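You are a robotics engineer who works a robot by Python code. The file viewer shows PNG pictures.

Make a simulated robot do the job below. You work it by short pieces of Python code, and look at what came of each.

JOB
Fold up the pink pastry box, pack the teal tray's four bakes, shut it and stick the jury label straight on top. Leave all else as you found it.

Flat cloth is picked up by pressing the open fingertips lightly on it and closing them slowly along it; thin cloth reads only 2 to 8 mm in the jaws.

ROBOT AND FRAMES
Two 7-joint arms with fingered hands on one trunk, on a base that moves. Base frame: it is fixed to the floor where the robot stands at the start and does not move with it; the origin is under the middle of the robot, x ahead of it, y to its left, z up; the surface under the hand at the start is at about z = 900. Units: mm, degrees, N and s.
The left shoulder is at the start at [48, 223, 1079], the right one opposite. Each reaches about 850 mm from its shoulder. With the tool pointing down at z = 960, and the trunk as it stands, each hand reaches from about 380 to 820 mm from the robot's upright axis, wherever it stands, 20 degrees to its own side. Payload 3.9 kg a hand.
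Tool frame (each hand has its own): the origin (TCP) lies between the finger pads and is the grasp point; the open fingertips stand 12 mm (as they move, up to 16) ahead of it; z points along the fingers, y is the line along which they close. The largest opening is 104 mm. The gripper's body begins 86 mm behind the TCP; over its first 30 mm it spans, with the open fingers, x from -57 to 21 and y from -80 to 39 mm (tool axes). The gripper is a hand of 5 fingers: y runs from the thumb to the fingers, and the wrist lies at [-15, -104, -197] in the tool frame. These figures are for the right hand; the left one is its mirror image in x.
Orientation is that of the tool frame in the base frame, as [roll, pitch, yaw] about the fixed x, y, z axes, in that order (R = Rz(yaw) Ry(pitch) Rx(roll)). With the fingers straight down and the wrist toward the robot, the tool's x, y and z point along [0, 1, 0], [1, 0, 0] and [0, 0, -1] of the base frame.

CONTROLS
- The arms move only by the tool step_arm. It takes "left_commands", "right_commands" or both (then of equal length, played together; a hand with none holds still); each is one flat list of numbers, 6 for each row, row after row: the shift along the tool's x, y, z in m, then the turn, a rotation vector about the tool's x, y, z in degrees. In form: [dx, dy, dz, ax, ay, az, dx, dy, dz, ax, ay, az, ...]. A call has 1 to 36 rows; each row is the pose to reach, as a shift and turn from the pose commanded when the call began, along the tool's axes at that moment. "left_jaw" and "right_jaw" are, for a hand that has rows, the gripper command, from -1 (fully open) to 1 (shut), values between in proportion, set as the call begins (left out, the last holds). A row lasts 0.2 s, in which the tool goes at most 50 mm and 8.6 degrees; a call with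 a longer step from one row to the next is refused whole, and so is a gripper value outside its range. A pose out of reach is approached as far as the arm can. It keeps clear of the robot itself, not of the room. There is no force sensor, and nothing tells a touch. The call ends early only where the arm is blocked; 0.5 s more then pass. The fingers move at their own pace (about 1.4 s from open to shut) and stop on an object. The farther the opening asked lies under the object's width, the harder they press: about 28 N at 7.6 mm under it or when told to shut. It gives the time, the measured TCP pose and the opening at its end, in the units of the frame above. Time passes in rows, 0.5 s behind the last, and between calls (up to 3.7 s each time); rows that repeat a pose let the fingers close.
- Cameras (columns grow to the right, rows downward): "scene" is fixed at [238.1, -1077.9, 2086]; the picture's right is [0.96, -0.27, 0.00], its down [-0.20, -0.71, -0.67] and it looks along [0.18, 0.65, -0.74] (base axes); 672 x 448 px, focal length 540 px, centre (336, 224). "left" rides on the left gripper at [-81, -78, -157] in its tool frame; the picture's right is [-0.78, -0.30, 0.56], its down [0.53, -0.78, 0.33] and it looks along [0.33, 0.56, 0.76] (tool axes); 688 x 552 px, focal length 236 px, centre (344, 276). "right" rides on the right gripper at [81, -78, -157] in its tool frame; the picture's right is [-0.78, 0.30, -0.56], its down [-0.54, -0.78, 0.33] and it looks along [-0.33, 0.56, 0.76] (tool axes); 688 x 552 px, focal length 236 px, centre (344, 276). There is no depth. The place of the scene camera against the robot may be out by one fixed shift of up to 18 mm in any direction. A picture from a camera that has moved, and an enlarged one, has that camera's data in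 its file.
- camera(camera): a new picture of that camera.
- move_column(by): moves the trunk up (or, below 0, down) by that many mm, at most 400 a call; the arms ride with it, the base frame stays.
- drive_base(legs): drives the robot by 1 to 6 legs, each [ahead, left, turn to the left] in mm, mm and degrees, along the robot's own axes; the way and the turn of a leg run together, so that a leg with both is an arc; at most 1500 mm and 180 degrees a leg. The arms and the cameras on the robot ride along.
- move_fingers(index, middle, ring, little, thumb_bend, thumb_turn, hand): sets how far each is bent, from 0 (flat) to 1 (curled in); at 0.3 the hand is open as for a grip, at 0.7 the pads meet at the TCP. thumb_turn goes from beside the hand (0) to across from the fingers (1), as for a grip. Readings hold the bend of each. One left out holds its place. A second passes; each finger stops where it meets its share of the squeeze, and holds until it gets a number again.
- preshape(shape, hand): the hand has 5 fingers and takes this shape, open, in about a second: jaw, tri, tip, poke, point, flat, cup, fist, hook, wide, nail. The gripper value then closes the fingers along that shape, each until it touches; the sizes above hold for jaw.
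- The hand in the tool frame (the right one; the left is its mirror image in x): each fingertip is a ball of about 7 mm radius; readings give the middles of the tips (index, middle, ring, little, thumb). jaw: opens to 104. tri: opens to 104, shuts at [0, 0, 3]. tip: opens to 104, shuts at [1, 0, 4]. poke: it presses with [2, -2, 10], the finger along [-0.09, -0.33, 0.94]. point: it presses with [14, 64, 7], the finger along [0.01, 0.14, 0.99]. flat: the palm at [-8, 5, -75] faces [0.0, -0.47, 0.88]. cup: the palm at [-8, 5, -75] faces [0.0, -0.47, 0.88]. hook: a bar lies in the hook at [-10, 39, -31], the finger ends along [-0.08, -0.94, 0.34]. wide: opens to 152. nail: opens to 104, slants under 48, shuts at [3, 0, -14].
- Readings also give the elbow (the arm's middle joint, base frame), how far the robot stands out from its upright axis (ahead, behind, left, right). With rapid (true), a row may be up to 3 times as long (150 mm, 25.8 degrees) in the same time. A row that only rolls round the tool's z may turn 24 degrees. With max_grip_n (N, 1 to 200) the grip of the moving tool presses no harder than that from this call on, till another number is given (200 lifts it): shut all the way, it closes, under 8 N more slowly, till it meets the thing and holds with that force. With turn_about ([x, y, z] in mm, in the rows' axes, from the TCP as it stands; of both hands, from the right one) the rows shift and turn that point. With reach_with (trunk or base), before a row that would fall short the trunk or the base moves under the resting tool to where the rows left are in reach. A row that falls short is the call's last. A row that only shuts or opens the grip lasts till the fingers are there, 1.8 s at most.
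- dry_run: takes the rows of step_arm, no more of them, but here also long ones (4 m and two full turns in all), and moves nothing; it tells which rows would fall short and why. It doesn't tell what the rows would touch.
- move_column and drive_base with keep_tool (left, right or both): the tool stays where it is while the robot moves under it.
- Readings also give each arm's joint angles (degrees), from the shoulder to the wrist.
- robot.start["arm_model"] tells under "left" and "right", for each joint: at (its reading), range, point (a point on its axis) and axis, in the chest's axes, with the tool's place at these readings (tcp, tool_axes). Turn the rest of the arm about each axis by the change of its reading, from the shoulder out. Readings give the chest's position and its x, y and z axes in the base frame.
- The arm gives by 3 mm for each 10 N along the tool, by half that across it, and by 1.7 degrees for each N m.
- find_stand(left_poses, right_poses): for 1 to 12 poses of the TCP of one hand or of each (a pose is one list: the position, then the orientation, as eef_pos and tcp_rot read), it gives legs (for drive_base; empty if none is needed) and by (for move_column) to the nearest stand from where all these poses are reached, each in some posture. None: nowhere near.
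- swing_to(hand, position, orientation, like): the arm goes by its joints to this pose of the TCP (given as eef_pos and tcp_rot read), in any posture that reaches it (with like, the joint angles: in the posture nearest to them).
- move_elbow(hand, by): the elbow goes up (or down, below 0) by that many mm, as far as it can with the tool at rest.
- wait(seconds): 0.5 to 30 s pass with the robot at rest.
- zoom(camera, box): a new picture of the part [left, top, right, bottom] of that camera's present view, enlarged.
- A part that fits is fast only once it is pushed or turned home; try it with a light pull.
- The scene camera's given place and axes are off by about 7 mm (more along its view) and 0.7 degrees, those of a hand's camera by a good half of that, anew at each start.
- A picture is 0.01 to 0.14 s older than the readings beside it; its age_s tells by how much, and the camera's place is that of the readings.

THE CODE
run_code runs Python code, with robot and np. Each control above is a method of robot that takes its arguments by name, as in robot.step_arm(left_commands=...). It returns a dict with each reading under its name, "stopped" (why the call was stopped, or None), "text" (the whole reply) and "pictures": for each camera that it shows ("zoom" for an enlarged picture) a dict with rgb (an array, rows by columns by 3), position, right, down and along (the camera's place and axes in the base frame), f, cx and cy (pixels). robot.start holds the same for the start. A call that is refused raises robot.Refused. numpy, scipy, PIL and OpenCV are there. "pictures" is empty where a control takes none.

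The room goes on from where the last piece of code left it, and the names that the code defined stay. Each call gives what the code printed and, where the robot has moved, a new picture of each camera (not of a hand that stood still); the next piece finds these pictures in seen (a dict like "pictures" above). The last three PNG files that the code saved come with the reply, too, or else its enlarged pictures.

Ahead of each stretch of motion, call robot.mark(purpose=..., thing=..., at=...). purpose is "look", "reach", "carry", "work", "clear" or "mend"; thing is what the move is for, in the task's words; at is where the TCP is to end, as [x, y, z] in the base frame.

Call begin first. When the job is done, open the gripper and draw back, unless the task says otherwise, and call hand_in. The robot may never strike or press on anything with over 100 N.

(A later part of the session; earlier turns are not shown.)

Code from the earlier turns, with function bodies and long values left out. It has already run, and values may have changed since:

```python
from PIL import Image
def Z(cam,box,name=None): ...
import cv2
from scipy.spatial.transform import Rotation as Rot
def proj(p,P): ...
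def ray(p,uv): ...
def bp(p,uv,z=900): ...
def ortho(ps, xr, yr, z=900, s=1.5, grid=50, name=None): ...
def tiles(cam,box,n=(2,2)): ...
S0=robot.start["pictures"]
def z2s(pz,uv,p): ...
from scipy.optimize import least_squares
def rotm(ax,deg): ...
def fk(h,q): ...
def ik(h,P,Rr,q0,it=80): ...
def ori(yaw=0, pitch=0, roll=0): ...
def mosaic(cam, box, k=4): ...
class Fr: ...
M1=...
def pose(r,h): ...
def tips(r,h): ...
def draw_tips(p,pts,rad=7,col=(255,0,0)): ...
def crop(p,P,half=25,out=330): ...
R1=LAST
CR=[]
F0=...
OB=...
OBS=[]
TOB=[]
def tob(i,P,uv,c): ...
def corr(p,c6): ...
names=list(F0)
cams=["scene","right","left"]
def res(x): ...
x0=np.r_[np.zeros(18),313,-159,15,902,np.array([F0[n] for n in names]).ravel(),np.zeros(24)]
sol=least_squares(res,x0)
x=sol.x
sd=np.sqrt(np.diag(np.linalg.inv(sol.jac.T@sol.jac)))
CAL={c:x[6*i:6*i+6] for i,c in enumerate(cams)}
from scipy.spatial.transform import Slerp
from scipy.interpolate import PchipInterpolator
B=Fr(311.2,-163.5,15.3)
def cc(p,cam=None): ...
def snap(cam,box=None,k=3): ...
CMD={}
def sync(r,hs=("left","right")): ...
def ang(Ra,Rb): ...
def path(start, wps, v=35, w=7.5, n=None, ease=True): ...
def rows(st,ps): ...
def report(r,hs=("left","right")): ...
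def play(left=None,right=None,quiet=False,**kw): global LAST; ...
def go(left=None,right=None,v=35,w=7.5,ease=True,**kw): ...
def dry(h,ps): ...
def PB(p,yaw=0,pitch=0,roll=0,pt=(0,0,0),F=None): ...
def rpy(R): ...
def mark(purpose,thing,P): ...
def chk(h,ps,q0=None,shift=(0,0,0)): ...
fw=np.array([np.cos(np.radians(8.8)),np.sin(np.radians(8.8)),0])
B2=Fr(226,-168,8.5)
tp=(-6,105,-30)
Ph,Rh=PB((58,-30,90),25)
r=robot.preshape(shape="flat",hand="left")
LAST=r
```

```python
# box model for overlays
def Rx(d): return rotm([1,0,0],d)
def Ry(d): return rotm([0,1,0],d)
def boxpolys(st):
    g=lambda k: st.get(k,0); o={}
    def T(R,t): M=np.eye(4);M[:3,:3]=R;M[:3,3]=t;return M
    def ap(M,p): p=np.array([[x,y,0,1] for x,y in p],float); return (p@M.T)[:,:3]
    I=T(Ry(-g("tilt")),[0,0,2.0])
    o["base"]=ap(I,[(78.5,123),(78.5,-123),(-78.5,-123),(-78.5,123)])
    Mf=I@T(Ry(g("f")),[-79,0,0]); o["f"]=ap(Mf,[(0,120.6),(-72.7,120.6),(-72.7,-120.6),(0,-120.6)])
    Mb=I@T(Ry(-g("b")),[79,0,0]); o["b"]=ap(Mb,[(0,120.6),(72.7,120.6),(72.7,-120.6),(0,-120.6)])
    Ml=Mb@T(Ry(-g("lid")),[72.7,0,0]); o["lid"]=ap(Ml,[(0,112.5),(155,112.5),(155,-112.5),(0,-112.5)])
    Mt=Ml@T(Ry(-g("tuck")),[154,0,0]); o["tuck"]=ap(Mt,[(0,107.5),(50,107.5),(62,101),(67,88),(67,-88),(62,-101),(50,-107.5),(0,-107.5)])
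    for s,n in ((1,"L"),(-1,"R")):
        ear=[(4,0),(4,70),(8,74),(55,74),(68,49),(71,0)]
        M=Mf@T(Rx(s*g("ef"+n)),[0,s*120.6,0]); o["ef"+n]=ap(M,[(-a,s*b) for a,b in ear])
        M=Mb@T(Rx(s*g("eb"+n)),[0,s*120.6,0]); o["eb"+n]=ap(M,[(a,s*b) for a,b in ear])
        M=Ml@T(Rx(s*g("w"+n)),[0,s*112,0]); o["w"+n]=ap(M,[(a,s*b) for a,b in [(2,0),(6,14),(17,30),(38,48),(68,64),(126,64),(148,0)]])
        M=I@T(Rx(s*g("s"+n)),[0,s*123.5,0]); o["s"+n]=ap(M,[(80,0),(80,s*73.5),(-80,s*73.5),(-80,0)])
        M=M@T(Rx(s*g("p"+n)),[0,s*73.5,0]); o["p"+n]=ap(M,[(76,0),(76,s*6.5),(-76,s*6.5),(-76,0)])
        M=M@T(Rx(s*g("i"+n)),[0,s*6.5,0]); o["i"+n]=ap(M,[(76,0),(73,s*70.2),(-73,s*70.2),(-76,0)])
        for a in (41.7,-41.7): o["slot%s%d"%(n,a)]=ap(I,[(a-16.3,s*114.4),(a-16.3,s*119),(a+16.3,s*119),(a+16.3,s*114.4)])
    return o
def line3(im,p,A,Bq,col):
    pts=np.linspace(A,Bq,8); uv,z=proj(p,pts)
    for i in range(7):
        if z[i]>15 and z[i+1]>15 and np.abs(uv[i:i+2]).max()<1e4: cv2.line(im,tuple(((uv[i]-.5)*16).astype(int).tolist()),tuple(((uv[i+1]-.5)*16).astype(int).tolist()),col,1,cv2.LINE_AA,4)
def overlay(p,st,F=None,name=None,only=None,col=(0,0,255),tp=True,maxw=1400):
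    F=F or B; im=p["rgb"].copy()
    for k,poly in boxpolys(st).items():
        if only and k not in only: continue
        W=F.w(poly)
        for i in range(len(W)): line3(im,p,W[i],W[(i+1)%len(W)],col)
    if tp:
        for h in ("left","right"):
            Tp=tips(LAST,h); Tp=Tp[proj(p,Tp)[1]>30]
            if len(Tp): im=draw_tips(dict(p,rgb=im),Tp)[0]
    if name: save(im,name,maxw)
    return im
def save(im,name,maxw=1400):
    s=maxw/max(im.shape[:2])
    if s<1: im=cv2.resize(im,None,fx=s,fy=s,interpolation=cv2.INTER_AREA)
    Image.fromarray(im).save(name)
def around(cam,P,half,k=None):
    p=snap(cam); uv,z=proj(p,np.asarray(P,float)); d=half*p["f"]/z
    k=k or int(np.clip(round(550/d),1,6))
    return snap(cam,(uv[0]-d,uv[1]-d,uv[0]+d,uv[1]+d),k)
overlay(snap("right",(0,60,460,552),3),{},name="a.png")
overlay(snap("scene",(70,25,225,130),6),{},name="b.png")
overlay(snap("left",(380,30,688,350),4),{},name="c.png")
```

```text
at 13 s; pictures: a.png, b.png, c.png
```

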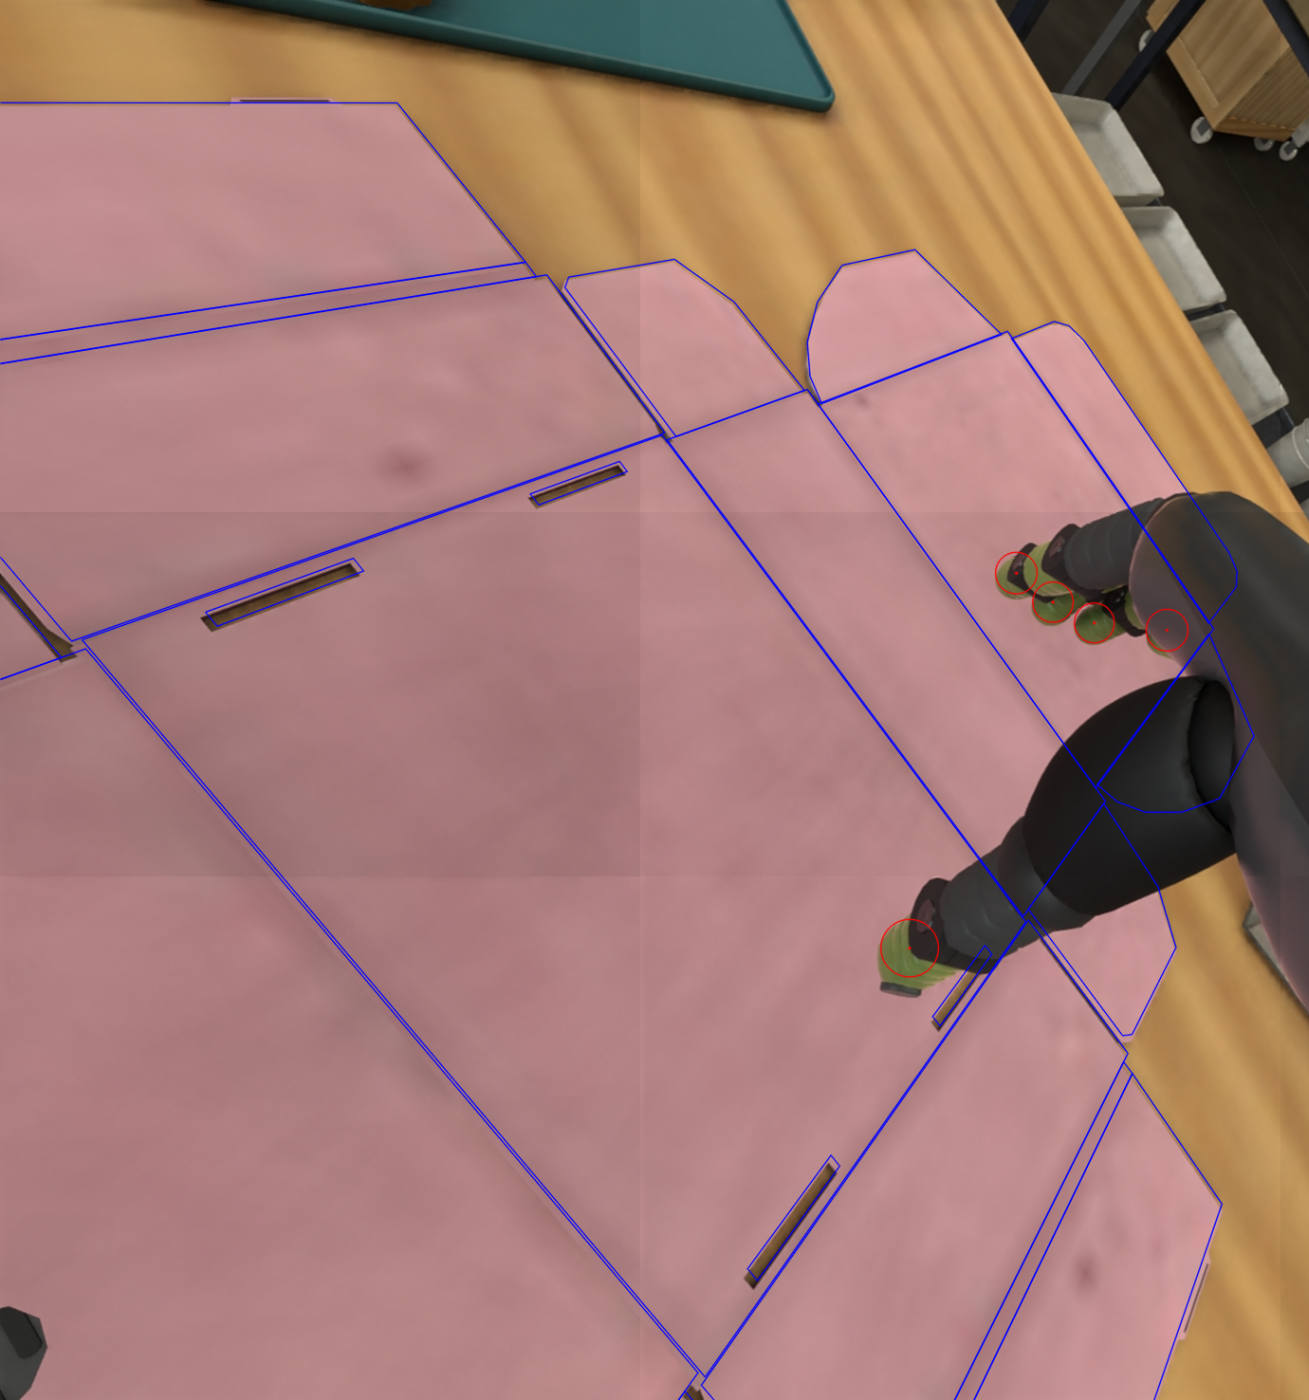

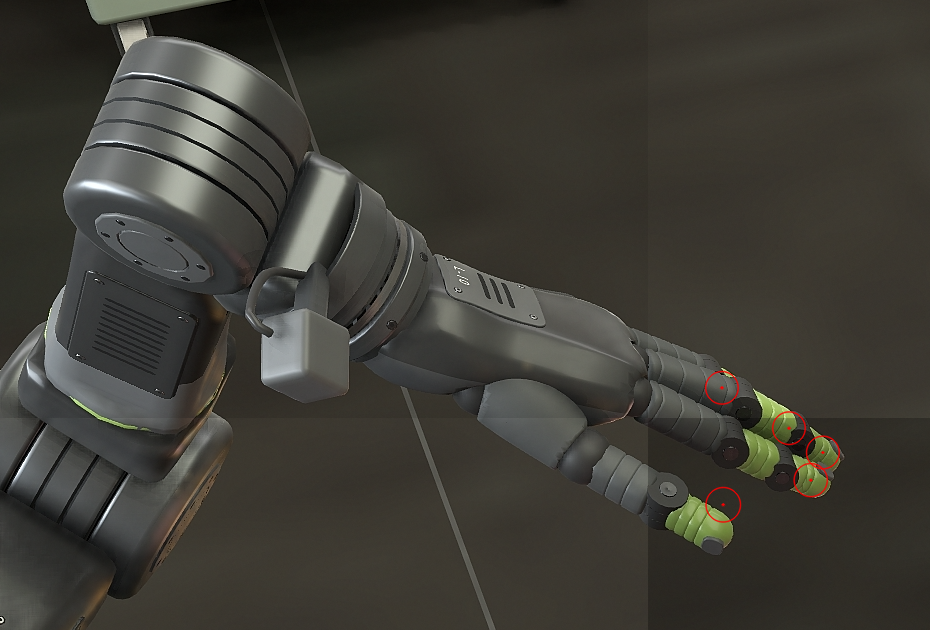

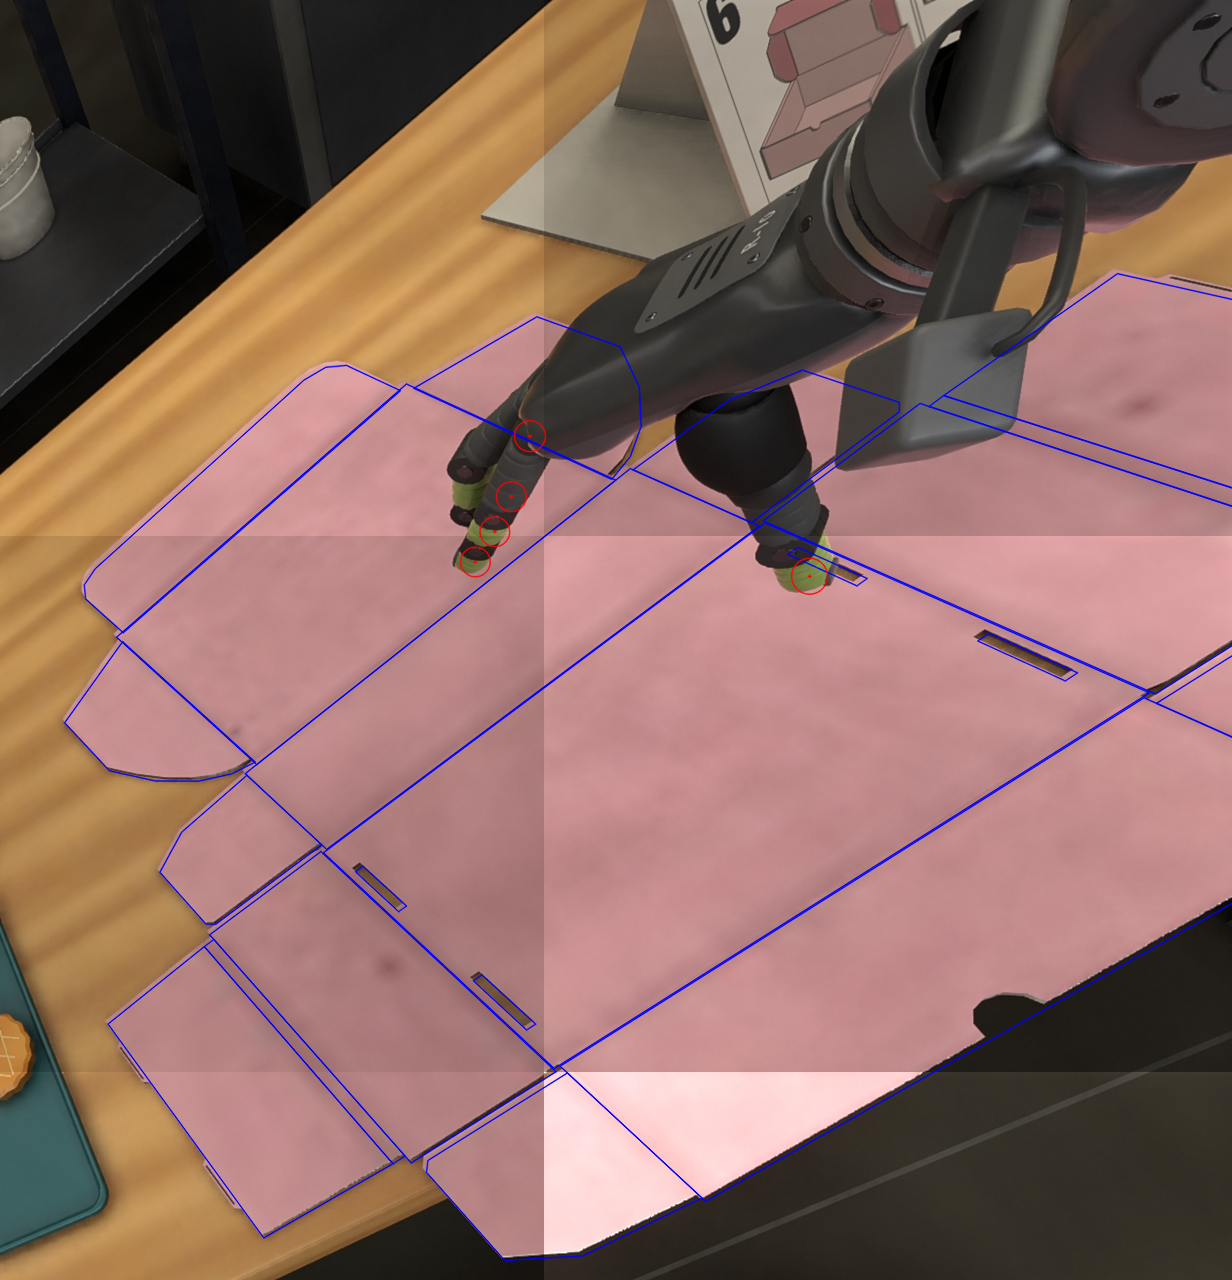

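```python
FT=np.array(LAST["left_fingertips"]); ring=FT[2]
def arcF(th,r=54,off=8.5,b=78): 
    t=np.radians(th); return (-79-r*np.cos(t)-off*np.sin(t), b, 2+r*np.sin(t)-off*np.cos(t))
for yaw,pitch in ((-45,0),(-45,8),(-55,5)):
    wp=[PB((-150,140,150),yaw,pitch,pt=ring),PB((-170,95,20),yaw,pitch,pt=ring),PB((-166,85,-24),yaw,pitch,pt=ring),PB((-134,78,-24),yaw,pitch,pt=ring)]
    arc=[PB(arcF(t),yaw,pitch,pt=ring) for t in (0,15,30,45,60,75,90,100,108)]
    chk("left",wp+arc[-1:]); print(B.l(FT@wp[2][1].T+wp[2][0]))
    print(dry("left",path(CMD["left"],wp+arc)))
print(B.l(tips(LAST,"left")))
```

```text
X  0 [ 85  66 -70 144  75 -73  46] elbow [-325.  567.  273.] wrist [-282.  272.  332.]
 X  0 [ 58  54 -79 144  36 -74  54] elbow [-305.  525.  169.] wrist [-307.  223.  191.]
 ok 2 [ 46  51 -76 142  27 -73  50] elbow [-324.  515.  126.] wrist [-319.  214.  154.]
 ok 8 [ 48  49 -73 136  32 -70  46] elbow [-314.  507.  126.] wrist [-287.  207.  154.]
 ok 14 [ 68  49 -74 130  53 -70  42] elbow [-271.  504.  197.] wrist [-223.  207.  234.]
[[-197.9   55.4  -22.3]
 [-174.6   63.7  -25.6]
 [-166.    85.   -24. ]
 [-166.5  114.9  -10.6]
 [-254.5   57.8    2.3]]
left hand would fall short: row 8, 9, 10, 11, 12, 13, 14, 15, 16 (row 8: joint 4 at its end (1 is at the shoulder); short by 31.0 mm and 4.0 degrees; another posture of the arm reaches the last pose; with reach_with the robot looks for a place from which the rows are in reach)
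left fingertips at the last pose, as now bent (base frame): [[199.0, -146.0, 959.0], [219.0, -131.0, 956.0], [222.0, -109.0, 959.0], [214.0, -79.0, 971.0], [144.0, -158.0, 984.0]]
 X  0 [ 68  71 -59 144  63 -67  45] elbow [-359.  584.  243.] wrist [-276.  298.  300.]
 X  0 [ 40  57 -70 144  22 -68  50] elbow [-352.  541.  133.] wrist [-321.  241.  156.]
 ok 2 [ 29  52 -67 142  15 -64  45] elbow [-375.  529.   96.] wrist [-335.  230.  125.]
 ok 7 [ 31  50 -64 137  20 -63  41] elbow [-363.  518.   92.] wrist [-303.  223.  125.]
 ok 11 [ 53  51 -64 133  41 -65  39] elbow [-304.  514.  151.] wrist [-239.  223.  205.]
[[-198.    55.5  -22.5]
 [-174.5   63.6  -24.3]
 [-166.    85.   -24. ]
 [-167.7  116.1  -13.7]
 [-256.8   60.1   -4. ]]
left hand would fall short: row 7, 8, 9, 10, 11, 12, 13, 14, 15, 16, 17, 18 (row 7: joint 4 at its end (1 is at the shoulder); short by 19.0 mm and 2.0 degrees; another posture of the arm reaches the last pose; with reach_with the robot looks for a place from which the rows are in reach)
left fingertips at the last pose, as now bent (base frame): [[199.0, -146.0, 958.0], [219.0, -131.0, 957.0], [221.0, -108.0, 959.0], [213.0, -78.0, 968.0], [141.0, -156.0, 977.0]]
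 X  0 [ 66  73 -54 144  78 -63  25] elbow [-369.  590.  245.] wrist [-278.  308.  311.]
 X  0 [ 43  62 -66 144  39 -59  34] elbow [-357.  558.  159.] wrist [-303.  261.  178.]
 ok 5 [ 34  57 -65 139  32 -57  31] elbow [-368.  546.  125.] wrist [-303.  250.  136.]
 ok 10 [ 37  54 -63 134  37 -57  26] elbow [-355.  534.  119.] wrist [-271.  243.  136.]
 ok 16 [ 56  54 -63 128  57 -61  22] elbow [-306.  526.  168.] wrist [-207.  243.  216.]
[[-202.6   61.5  -22.4]
 [-178.1   65.4  -24.8]
 [-166.    85.   -24. ]
 [-161.9  115.4  -12.5]
 [-259.1   75.4   -1.6]]
left hand would fall short: row 8, 9, 10, 11, 12, 13, 14 (row 8: joint 4 at its end (1 is at the shoulder); short by 13.0 mm and 2.0 degrees; another posture of the arm reaches the last pose; with reach_with the robot looks for a place from which the rows are in reach)
left fingertips at the last pose, as now bent (base frame): [[193.0, -142.0, 958.0], [215.0, -130.0, 956.0], [221.0, -108.0, 959.0], [219.0, -77.0, 969.0], [135.0, -142.0, 980.0]]
[[-16.  274.2 386.1]
 [ -2.8 295.2 382.7]
 [ -9.3 317.2 384.3]
 [-28.3 340.4 397.5]
 [-62.  241.1 410.8]]
at 13 s; pictures: scene
```

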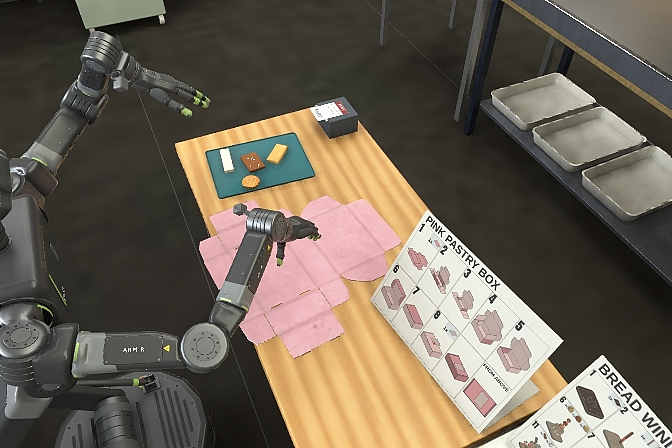

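```python
yaw,pitch=-58,-3
wp=[PB((-100,150,150),-50,pitch,pt=ring),PB((-160,90,25),yaw,pitch,pt=ring),PB((-171,80,-5),yaw,pitch,pt=ring)+(20,),PB((-168,76,-26),yaw,pitch,pt=ring)+(20,),PB((-140,74,-27),yaw,pitch,pt=ring)+(15,)]
t=dry("left",path(CMD["left"],wp)); print(t)
for w_ in wp[1:]: print(B.l(FT@w_[1].T+w_[0])[1:4].ravel())
if "fall short" not in t:
    mark("reach","pink pastry box: front wall",wp[-1][0])
    go(left=wp,right=[PB((58,-30,25),25),PB((58,-30,10.5),25)+(4,)])
    print(LAST["right_fingertips"]); print(B.l(tips(LAST,"right")))
```

```text
every row is in reach
left fingertips at the last pose, as now bent (base frame): [[125.0, -162.0, 876.0], [148.0, -152.0, 872.0], [155.0, -130.0, 876.0], [155.0, -100.0, 889.0], [70.0, -162.0, 903.0]]
[-173.2   71.3   22.9 -160.    90.    25.  -153.4  118.6   39.5]
[-184.2   61.3   -7.1 -171.    80.    -5.  -164.4  108.6    9.5]
[-181.2   57.3  -28.1 -168.    76.   -26.  -161.4  104.6  -11.5]
[-153.2   55.3  -29.1 -140.    74.   -27.  -133.4  102.6  -12.5]
t 17.0 stopped None
left B: [-219.8  138.2  -41.1] err [-2.1  0.4 -0.2] rot err [ 0.1  0.2 -0. ] w 0.0 bend [0.01, 0.0, 0.0, 0.04, 0.7, 0.0] q [ 54  53 -75 133  47 -63  29]
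right B: [ 59.8 -30.   13.5] err [ 1.8 -0.   3. ] rot err [ 0.2 -0.4 -0.1] w 103.4 bend [0.3, 0.29, 0.3, 0.3, 0.3, 0.97] q [ 70  17 -64  70  54 -63  16]
[[5.8, 58.5, 3.0], [-12.7, 60.8, 3.5], [-28.1, 58.6, 0.4], [-43.2, 57.4, -19.6], [0.0, -59.3, 2.4]]
[[110.4  -0.1  10.9]
 [120.3 -16.   10.4]
 [124.8 -30.9  13.5]
 [129.9 -45.1  33.5]
 [  6.  -55.   10.7]]
at 17 s; pictures: scene, right, left
```

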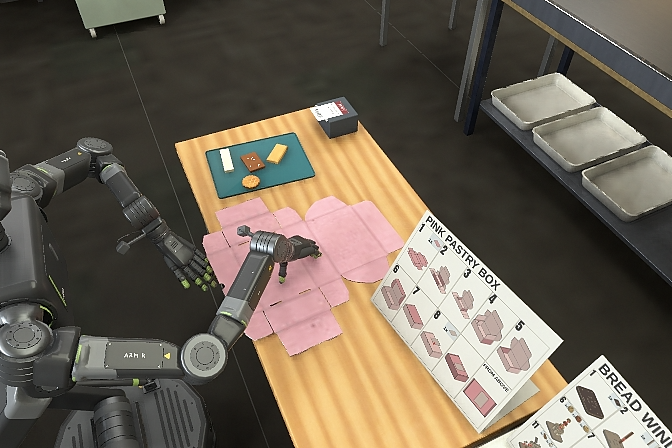

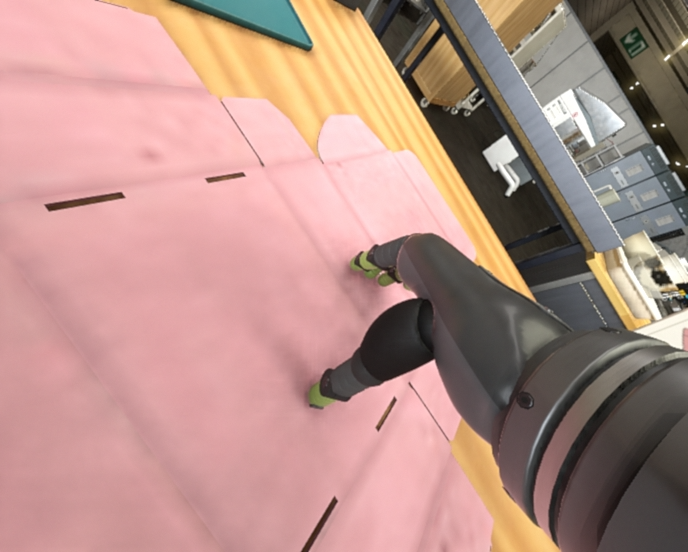

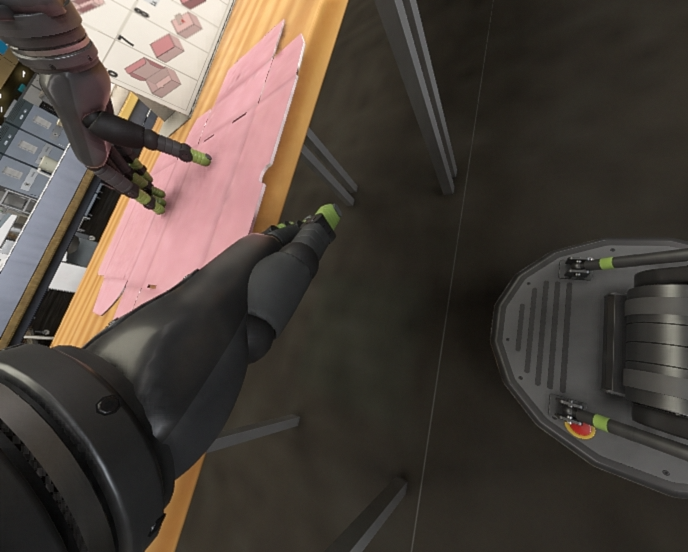

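```python
ps=snap("scene",(170,180,420,370),5)
ortho(B.cam(ps),(-200,390),(-300,300),z=2.7,s=2,name="a.png")
overlay(snap("scene",(140,220,260,330),6),{},name="b.png")
overlay(snap("left",(80,0,360,330),4),{},name="c.png")
print(LAST["left_fingertips"],B.l(tips(LAST,"left")))
```

```text
[[-10.8, 93.4, -21.0], [10.7, 107.2, -20.1], [33.1, 98.0, -23.1], [53.6, 72.2, -32.2], [-39.5, 57.1, -46.6]] [[-178.9   52.4  -25.3]
 [-153.4   52.2  -27. ]
 [-139.2   71.7  -23.6]
 [-135.2  104.   -13.1]
 [-221.7   66.8    2.3]]
at 17 s; pictures: a.png, b.png, c.png
```

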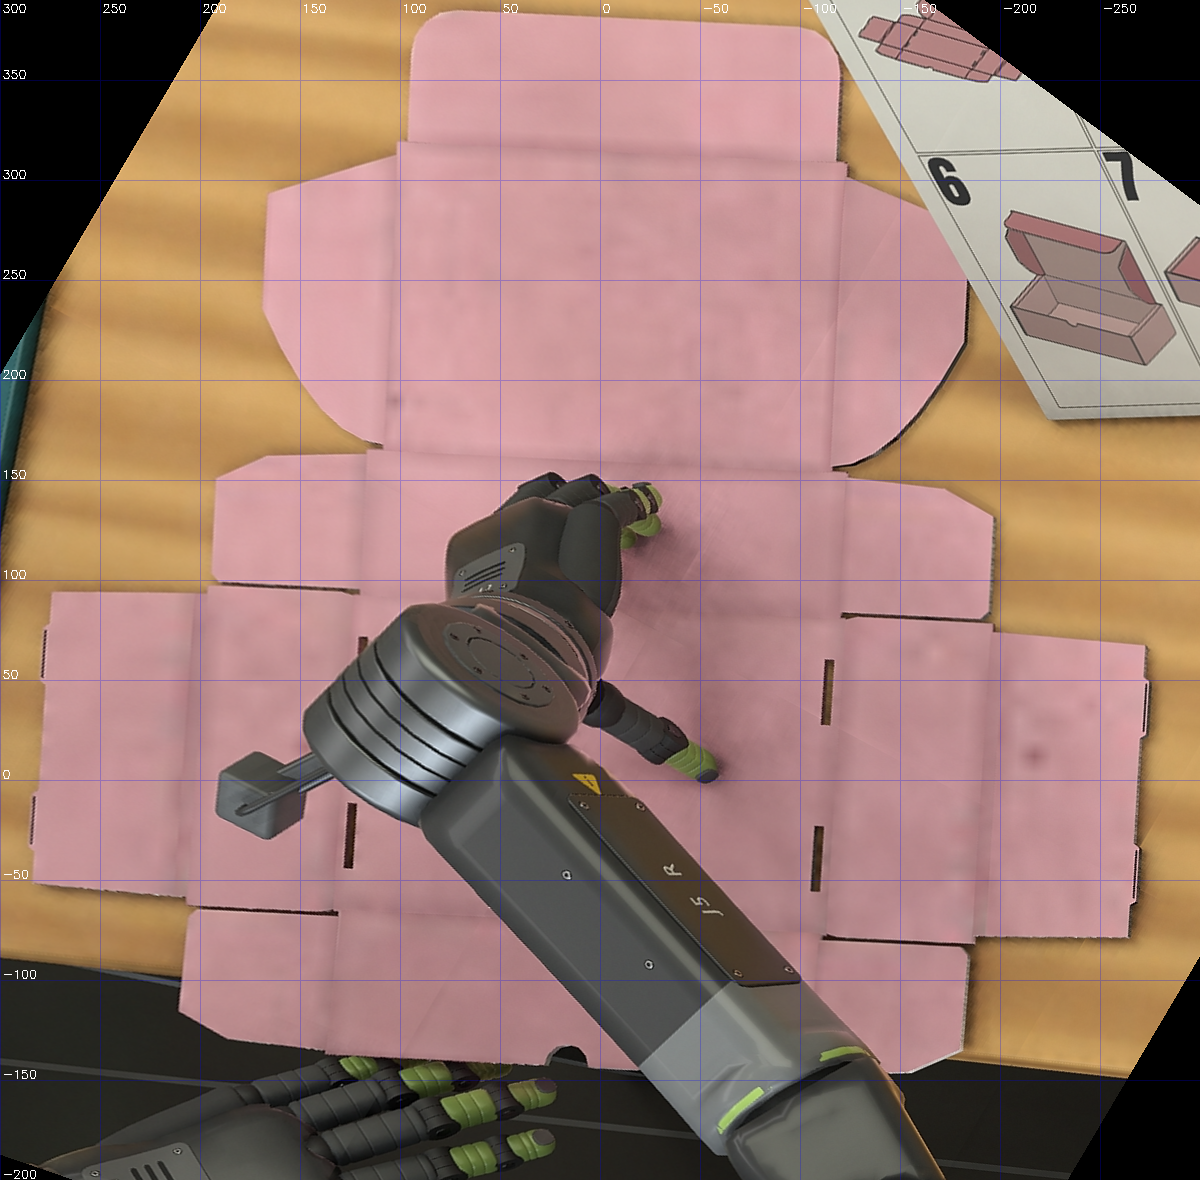

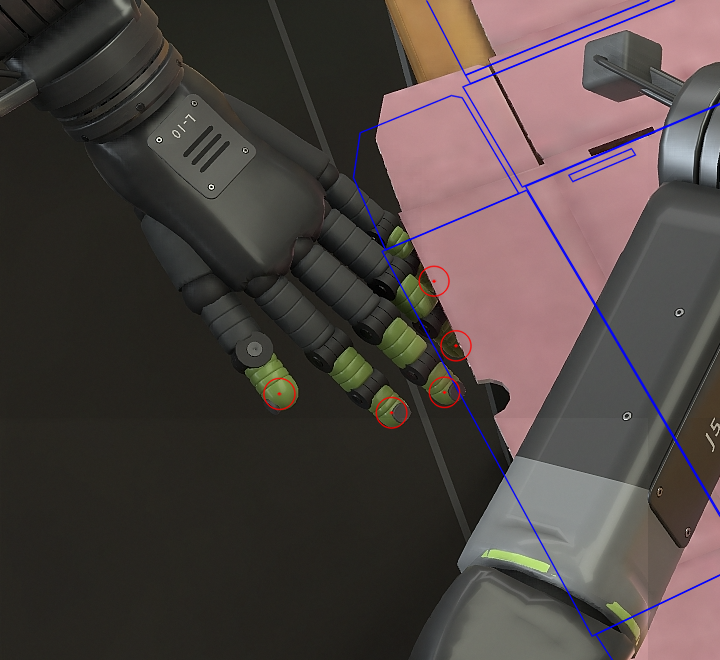

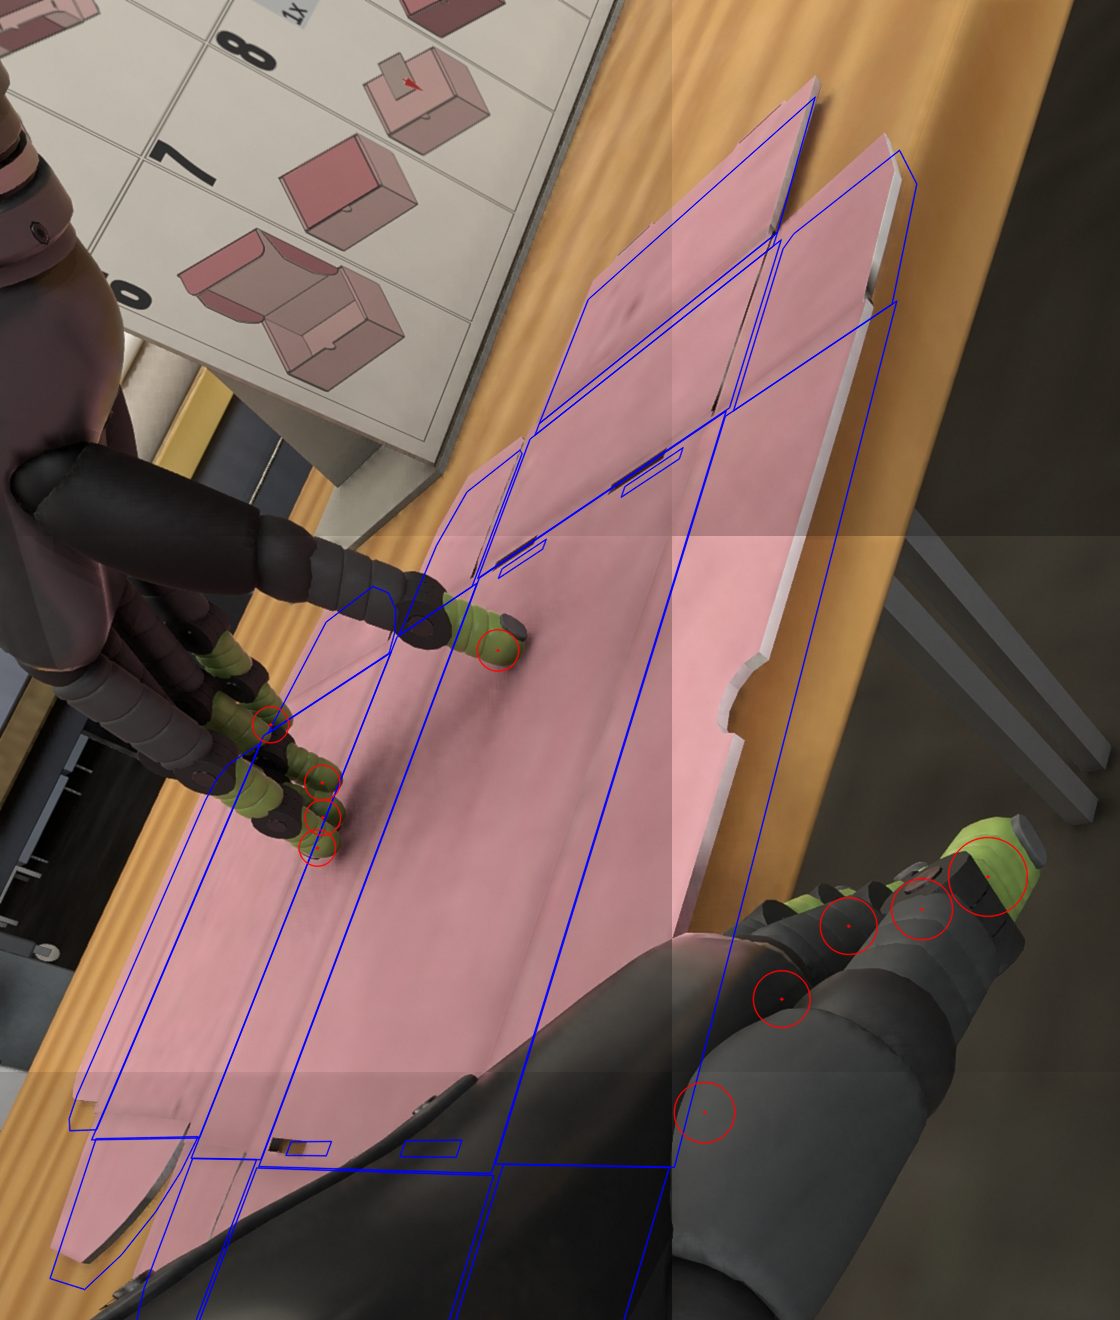

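```python
o=B.w([8,5.5,0]); B=Fr(o[0],o[1],12.4)
FT=np.array(LAST["left_fingertips"]); lit=FT[3]; ring=FT[2]
print(B.l(tips(LAST,"left")))
def arcF(th,r=54,off=8.3,b=98): 
    t=np.radians(th); return (-79-r*np.cos(t)-off*np.sin(t), b, 1.4+r*np.sin(t)-off*np.cos(t))
wp=[PB((-143,96,-22),-54,-2,pt=lit)+(10,),PB((-134,94,-20),-53,0,pt=lit)+(10,),PB((-134,94,-7),-52,0,pt=lit)+(10,)]
arc=[PB(arcF(t,b=94,r=55+t/30),-51.5,0,pt=lit)+(12,) for t in (15,30,45,60,75,90,100,108)]
t=dry("left",path(CMD["left"],wp+arc)); print(t)
for w_ in wp+arc[-1:]: print(B.l(FT@w_[1].T+w_[0])[1:4].ravel())
if "fall short" not in t:
    mark("work","pink pastry box: front wall",arc[-1][0])
    go(left=wp+arc)
    print(B.l(tips(LAST,"left")))
```

```text
[[-189.1   37.4  -25.3]
 [-163.6   38.4  -27. ]
 [-150.4   58.7  -23.6]
 [-148.    91.1  -13.1]
 [-232.5   49.6    2.3]]
every row is in reach
left fingertips at the last pose, as now bent (base frame): [[205.0, -144.0, 950.0], [229.0, -136.0, 949.0], [236.0, -113.0, 953.0], [230.0, -81.0, 962.0], [158.0, -144.0, 976.0]]
[-157.4   42.8  -35.3 -144.6   63.3  -32.  -143.    96.   -22. ]
[-147.2   40.2  -32.1 -134.8   61.1  -29.1 -134.    94.   -20. ]
[-146.3   40.   -19.1 -134.3   61.   -16.1 -134.    94.    -7. ]
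[-80.6  39.9  47.6 -68.8  61.   50.6 -68.8  94.   59.7]
t 20.4 stopped None
left B: [-156.8  117.9   28. ] err [-1.1  0.8  0.5] rot err [0.2 0.4 0.2] w 0.0 bend [0.01, 0.0, 0.0, 0.0, 0.7, 0.0] q [ 64  50 -69 124  61 -65  24]
right B: [ 52.9 -32.6  15.5] err [1.1 0.3 5. ] rot err [-0.   0.2  0. ] w 94.0 bend [0.3, 0.3, 0.3, 0.3, 0.38, 0.97] q [ 70  17 -64  70  55 -64  15]
[[-106.7   38.2   48.4]
 [ -81.3   40.9   47.3]
 [ -69.5   62.    50.3]
 [ -66.3   92.    64.3]
 [-151.6   48.5   74.3]]
at 21 s; pictures: scene, right, left
```

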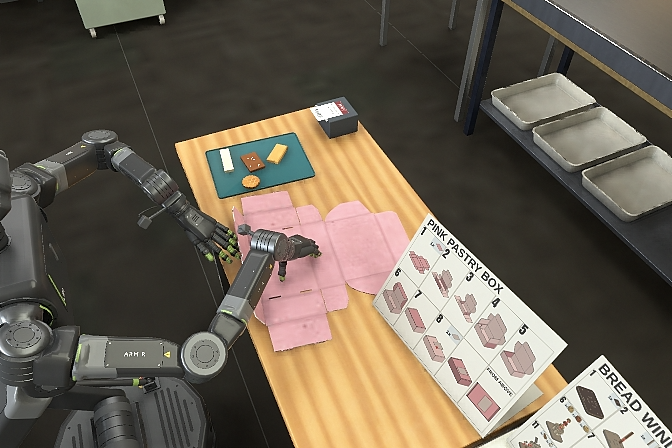

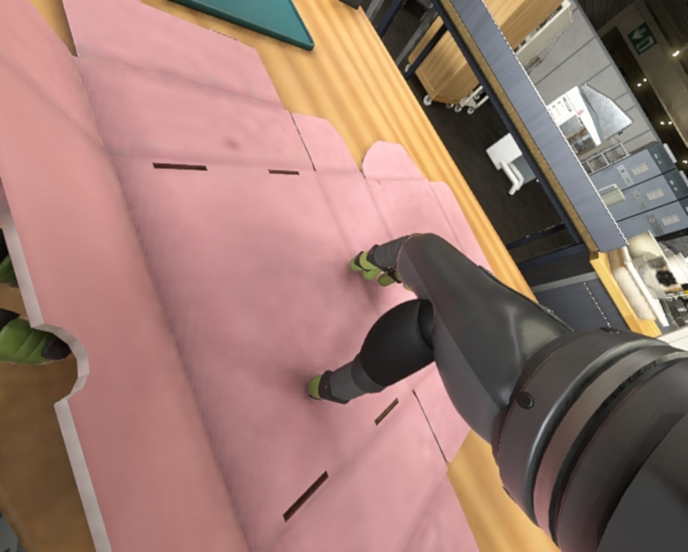

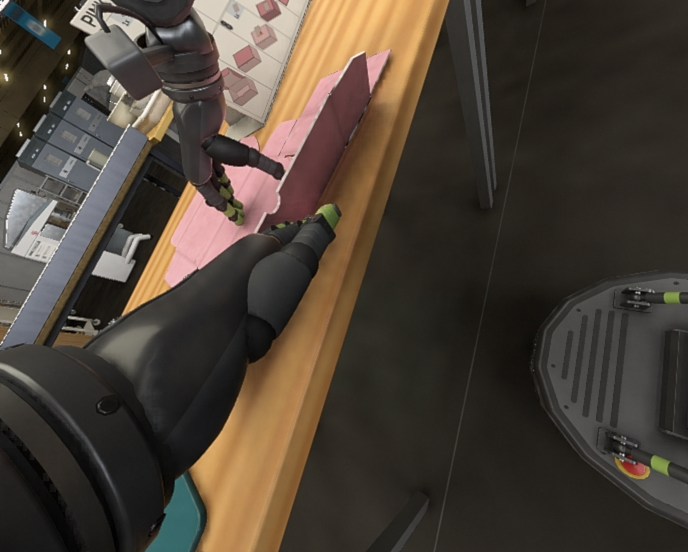

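```python
ps=snap("scene",(170,170,460,380),4)
ortho(B.cam(ps),(-200,420),(-340,320),z=2.7,s=1.8,name="a.png")
pn=snap("scene"); 
a=S0["scene"]["rgb"][190:448,340:640]; b=pn["rgb"][190:448,340:640]
save(cv2.resize(np.hstack([a,b,cv2.absdiff(a,b)]),None,fx=1.6,fy=1.6,interpolation=cv2.INTER_CUBIC),"b.png",1500)
save(snap("left",(130,20,420,310),4)["rgb"],"c.png")
print(LAST["right_fingertips"],B.l(tips(LAST,"right")))
```

```text
[[5.8, 58.5, 3.0], [-11.1, 58.4, 5.0], [-28.1, 58.6, 0.4], [-43.2, 57.4, -19.6], [1.8, -54.1, 1.6]] [[101.8  -0.1  12.3]
 [109.6 -15.1  10.3]
 [117.8 -30.   14.8]
 [123.9 -43.9  34.8]
 [  4.2 -56.4  14.1]]
at 29 s; pictures: a.png, b.png, c.png
```

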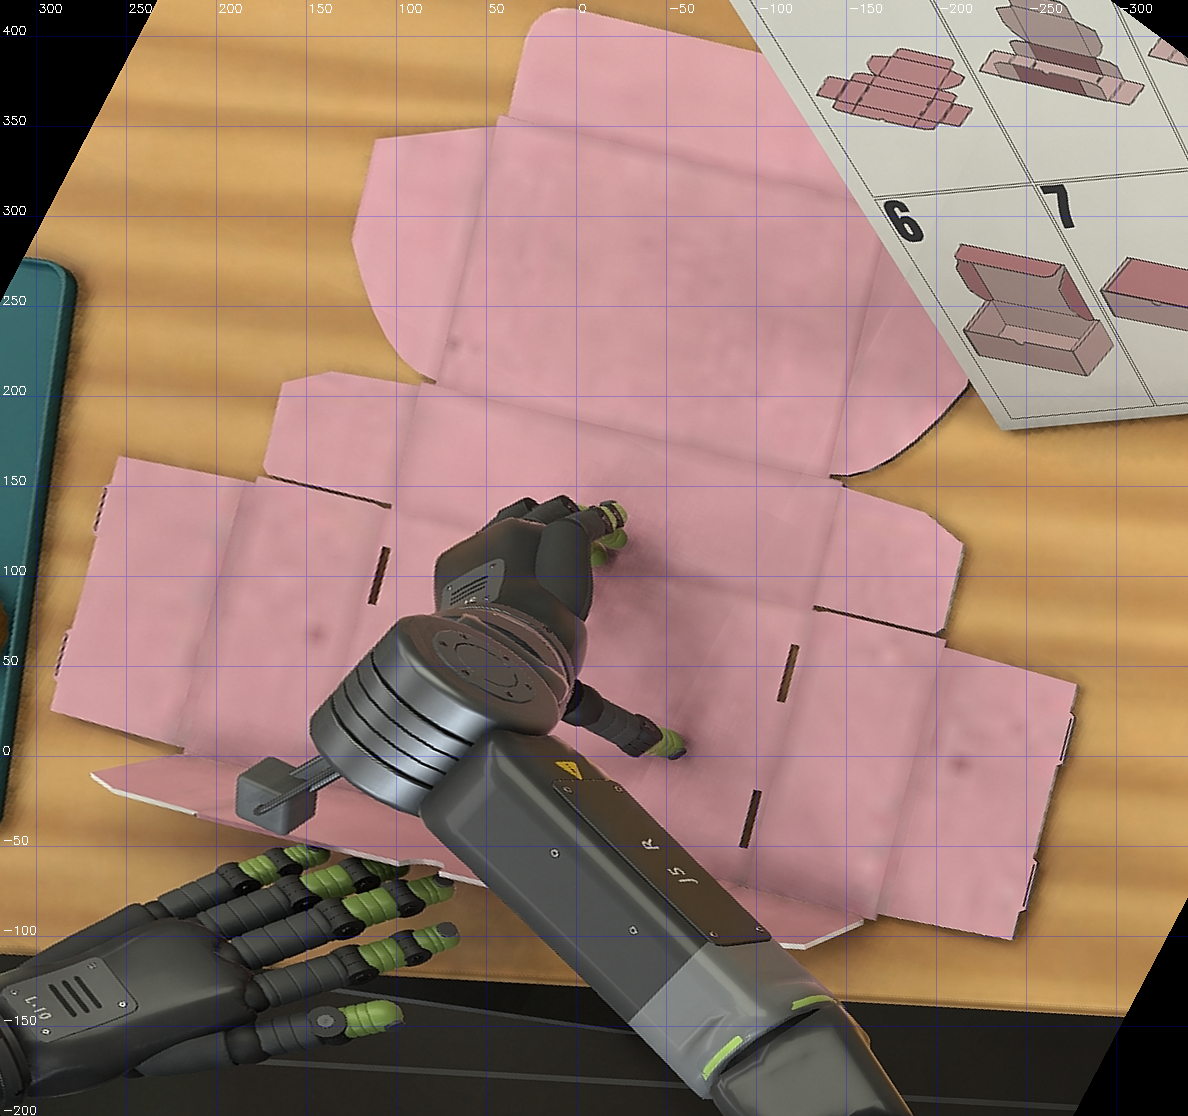

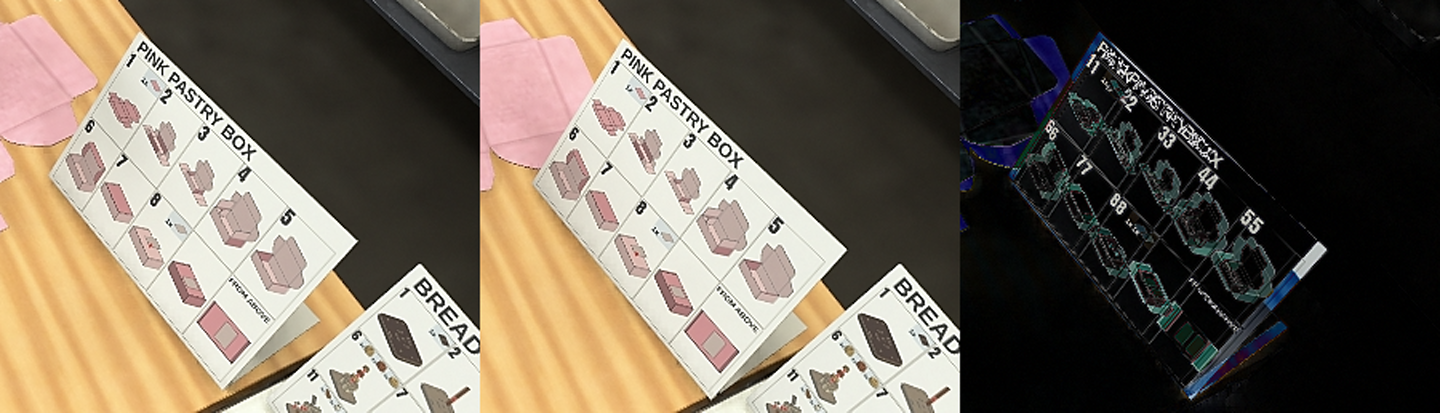

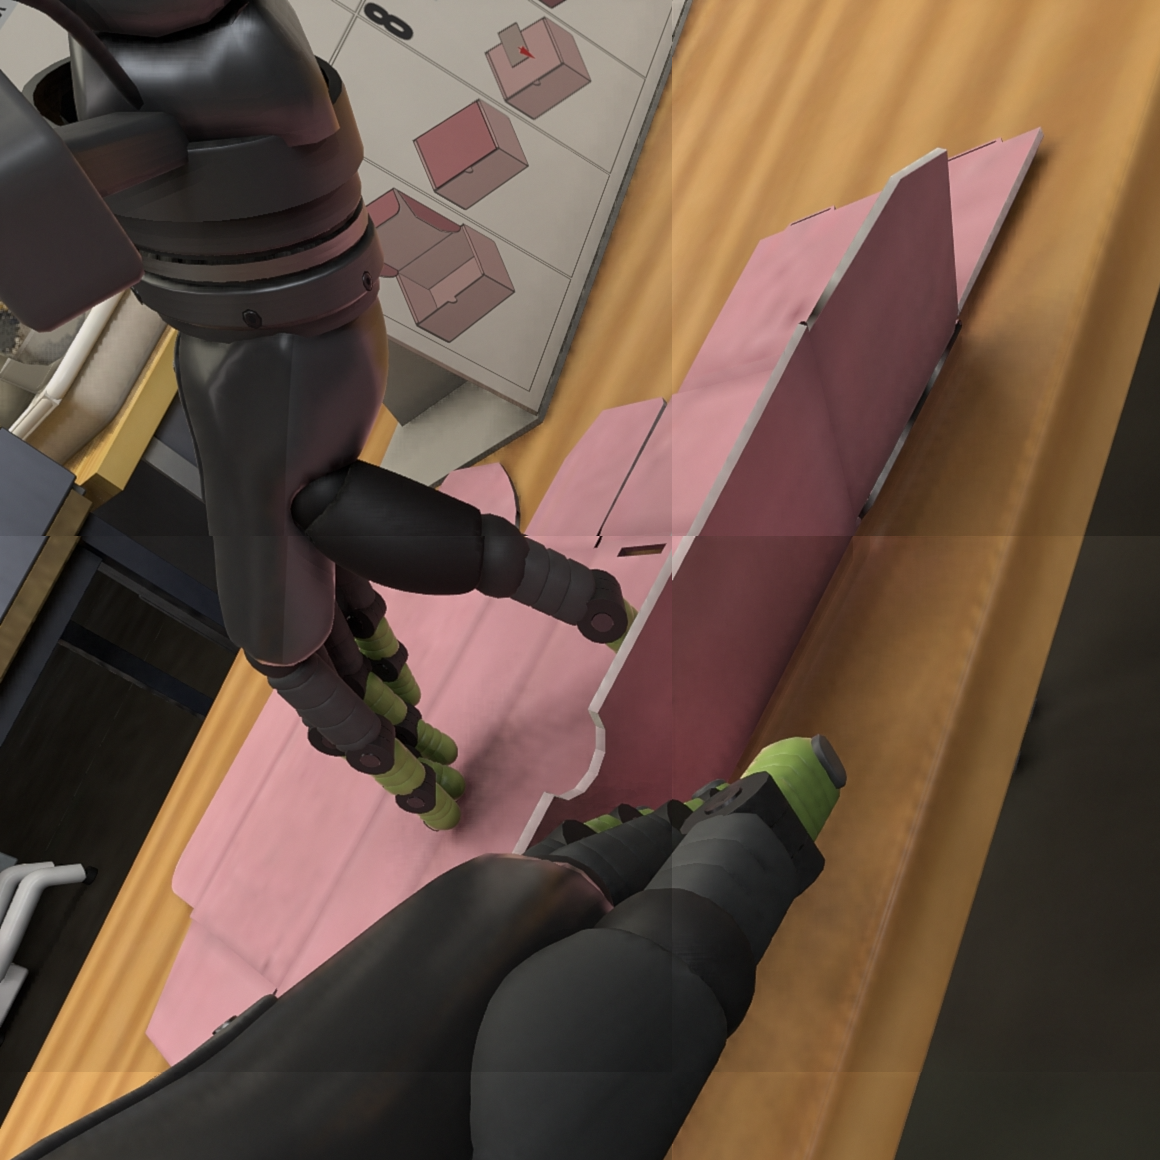

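```python
def T4(R,t): M=np.eye(4);M[:3,:3]=R;M[:3,3]=t;return M
def hinge(R,p): p=np.array(p,float); return T4(R,p-R@p)
def panels(st):
    g=lambda k: st.get(k,0); M={}
    I=T4(np.eye(3),[0,0,1.35+g("dz")])@T4(Ry(-g("tilt"))@Rx(g("roll")),[0,0,0]); M["base"]=I
    M["f"]=I@hinge(Ry(g("f")),[-79,0,0]); M["b"]=I@hinge(Ry(-g("b")),[79,0,0])
    M["lid"]=M["b"]@hinge(Ry(-g("lid")),[151.7,0,0]); M["tuck"]=M["lid"]@hinge(Ry(-g("tuck")),[305.7,0,0])
    for s,n in ((1,"L"),(-1,"R")):
        M["ef"+n]=M["f"]@hinge(Rx(s*g("ef"+n)),[0,s*120.3,0]); M["eb"+n]=M["b"]@hinge(Rx(s*g("eb"+n)),[0,s*120.3,0])
        M["w"+n]=M["lid"]@hinge(Rx(s*g("w"+n)),[0,s*112,0]); M["s"+n]=I@hinge(Rx(s*g("s"+n)),[0,s*123.5,0])
        M["p"+n]=M["s"+n]@hinge(Rx(s*g("p"+n)),[0,s*197,0]); M["i"+n]=M["p"+n]@hinge(Rx(s*g("i"+n)),[0,s*203.5,0])
    return M
OUT={"base":[(79,123),(79,-123),(-79,-123),(-79,123)],"f":[(-79,120.6),(-151.7,120.6),(-151.7,9.5),(-142,0),(-151.7,-9.5),(-151.7,-120.6),(-79,-120.6)],"b":[(79,120.6),(151.7,120.6),(151.7,-120.6),(79,-120.6)],
"lid":[(151.7,112.5),(306.7,112.5),(306.7,-112.5),(151.7,-112.5)],"tuck":[(305.7,107.5),(355,107.5),(367,101),(373,88),(373,-88),(367,-101),(355,-107.5),(305.7,-107.5)]}
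for s,n in ((1,"L"),(-1,"R")):
    ear=[(82,120.6),(82,190.5),(86,194.6),(134,194.6),(147,170),(150,120.6)]
    OUT["ef"+n]=[(-a,s*b) for a,b in ear]; OUT["eb"+n]=[(a,s*b) for a,b in ear]
    OUT["w"+n]=[(a,s*b) for a,b in [(153.7,112),(157.7,126),(168.7,142),(190,160),(219.7,176),(277.4,176),(300,112)]]
    OUT["s"+n]=[(80,s*123.5),(80,s*197),(-80,s*197),(-80,s*123.5)]; OUT["p"+n]=[(76,s*197),(76,s*203.5),(-76,s*203.5),(-76,s*197)]
    OUT["i"+n]=[(76,s*203.5),(73,s*273.7),(57,s*273.7),(55,s*276.7),(29,s*276.7),(27,s*273.7),(-27,s*273.7),(-29,s*276.7),(-55,s*276.7),(-57,s*273.7),(-73,s*273.7),(-76,s*203.5)]
def ppt(M,k,a,b,z=1.35): return (M[k]@np.array([a,b,z,1.]))[:3]
def boxpolys(st):
    M=panels(st); o={k:np.array([ppt(M,k,a,b) for a,b in v]) for k,v in OUT.items()}
    for s in (1,-1):
        for a in (41.7,-41.7): o["slot%d%d"%(s,a)]=np.array([ppt(M,"base",x,y) for x,y in [(a-16.3,s*114.4),(a-16.3,s*119),(a+16.3,s*119),(a+16.3,s*114.4)]])
    return o
def fit(obs,free,st,F=None,pose_free=True,verbose=True):
    # obs: (picture,(u,v),panel,a,b[,z])
    F=F or B
    def un(x):
        s=dict(st); s.update(zip(free,x[3:])); return s,(Fr(*x[:3]) if pose_free else F)
    def res(x):
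        s,G=un(x); M=panels(s); o=[]
        for ob in obs:
            p,uv=ob[:2]; q,z=proj(p,G.w(ppt(M,*ob[2:]))); o+=list((q-uv)*z/p["f"])
        return np.r_[o,1e-3*(x-x0)]
    x0=np.r_[F.o[:2],F.th,[st.get(k,0) for k in free]]
    so=least_squares(res,x0); s,G=un(so.x)
    if verbose: print("pose",G.o[:2],round(G.th,2),{k:round(float(s[k]),1) for k in free},"res",so.fun[:2*len(obs)].round(1))
    return s,G
def o2p(p,F,px,x1,y1,s,z=2.7): return proj(p,F.w([x1-px[1]/s,y1-px[0]/s,z]))[0]
pl=snap("left",(130,20,420,310),4); pr=snap("right")
so_=lambda px:o2p(ps,B,px,420,320,1.8)
obs=[(ps,so_((379,576)),"base",41.7,116.7),(ps,so_((788,673)),"base",41.7,-116.7),(ps,so_((750,819)),"base",-41.7,-116.7),(ps,so_((91,773)),"f",-134,194.6),(ps,so_((195,811)),"f",-151.7,120.6),
(pl,(891,178),"f",-147,-170),(pl,(803,324),"f",-151.7,-120.6),(pl,(592,712),"f",-151.7,-9.5),(pl,(545,794),"f",-151.7,9.5),(pl,(641,550),"base",41.7,-116.7),
(pr,(180,166.5),"base",-41.7,116.7),(pr,(284,172),"base",41.7,116.7),(pr,(306,497),"base",-41.7,-116.7),(pr,(387,412),"base",41.7,-116.7),(pr,(42,324),"f",-151.7,9.5),(pr,(67,400),"f",-151.7,-9.5)]
ST,Bn=fit(obs,["f","tilt","dz","roll"],{"f":70})
overlay(pl,ST,Bn,"a.png")
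print(Bn.l(tips(LAST,"left")),Bn.l(tips(LAST,"right")))
```

```text
pose [ 344.3 -146.3] -0.85 {'f': 65.4, 'tilt': -0.5, 'dz': 2.8, 'roll': 0.5} res [-3.4  0.3 -2.9  1.8 -2.4  2.9 -2.5  1.2 -2.8  2.  -0.7 -0.1 -1.5 -0.5 -1.3  0.8  0.9 -1.7  0.7  2.1  3.9 -0.8  3.5 -0.7  0.9 -1.3  2.2  0.1  1.2 -0.7 -0.7 -3.5]
[[-139.3    2.6   48.4]
 [-115.2   11.    47.3]
 [-108.6   34.3   50.3]
 [-112.4   64.2   64.3]
 [-185.4    2.3   74.3]] [[ 72.4  13.1  12.3]
 [ 83.5   0.3  10.3]
 [ 94.8 -12.4  14.8]
 [103.9 -24.5  34.8]
 [ -9.7 -64.1  14.1]]
at 34 s; pictures: a.png
```

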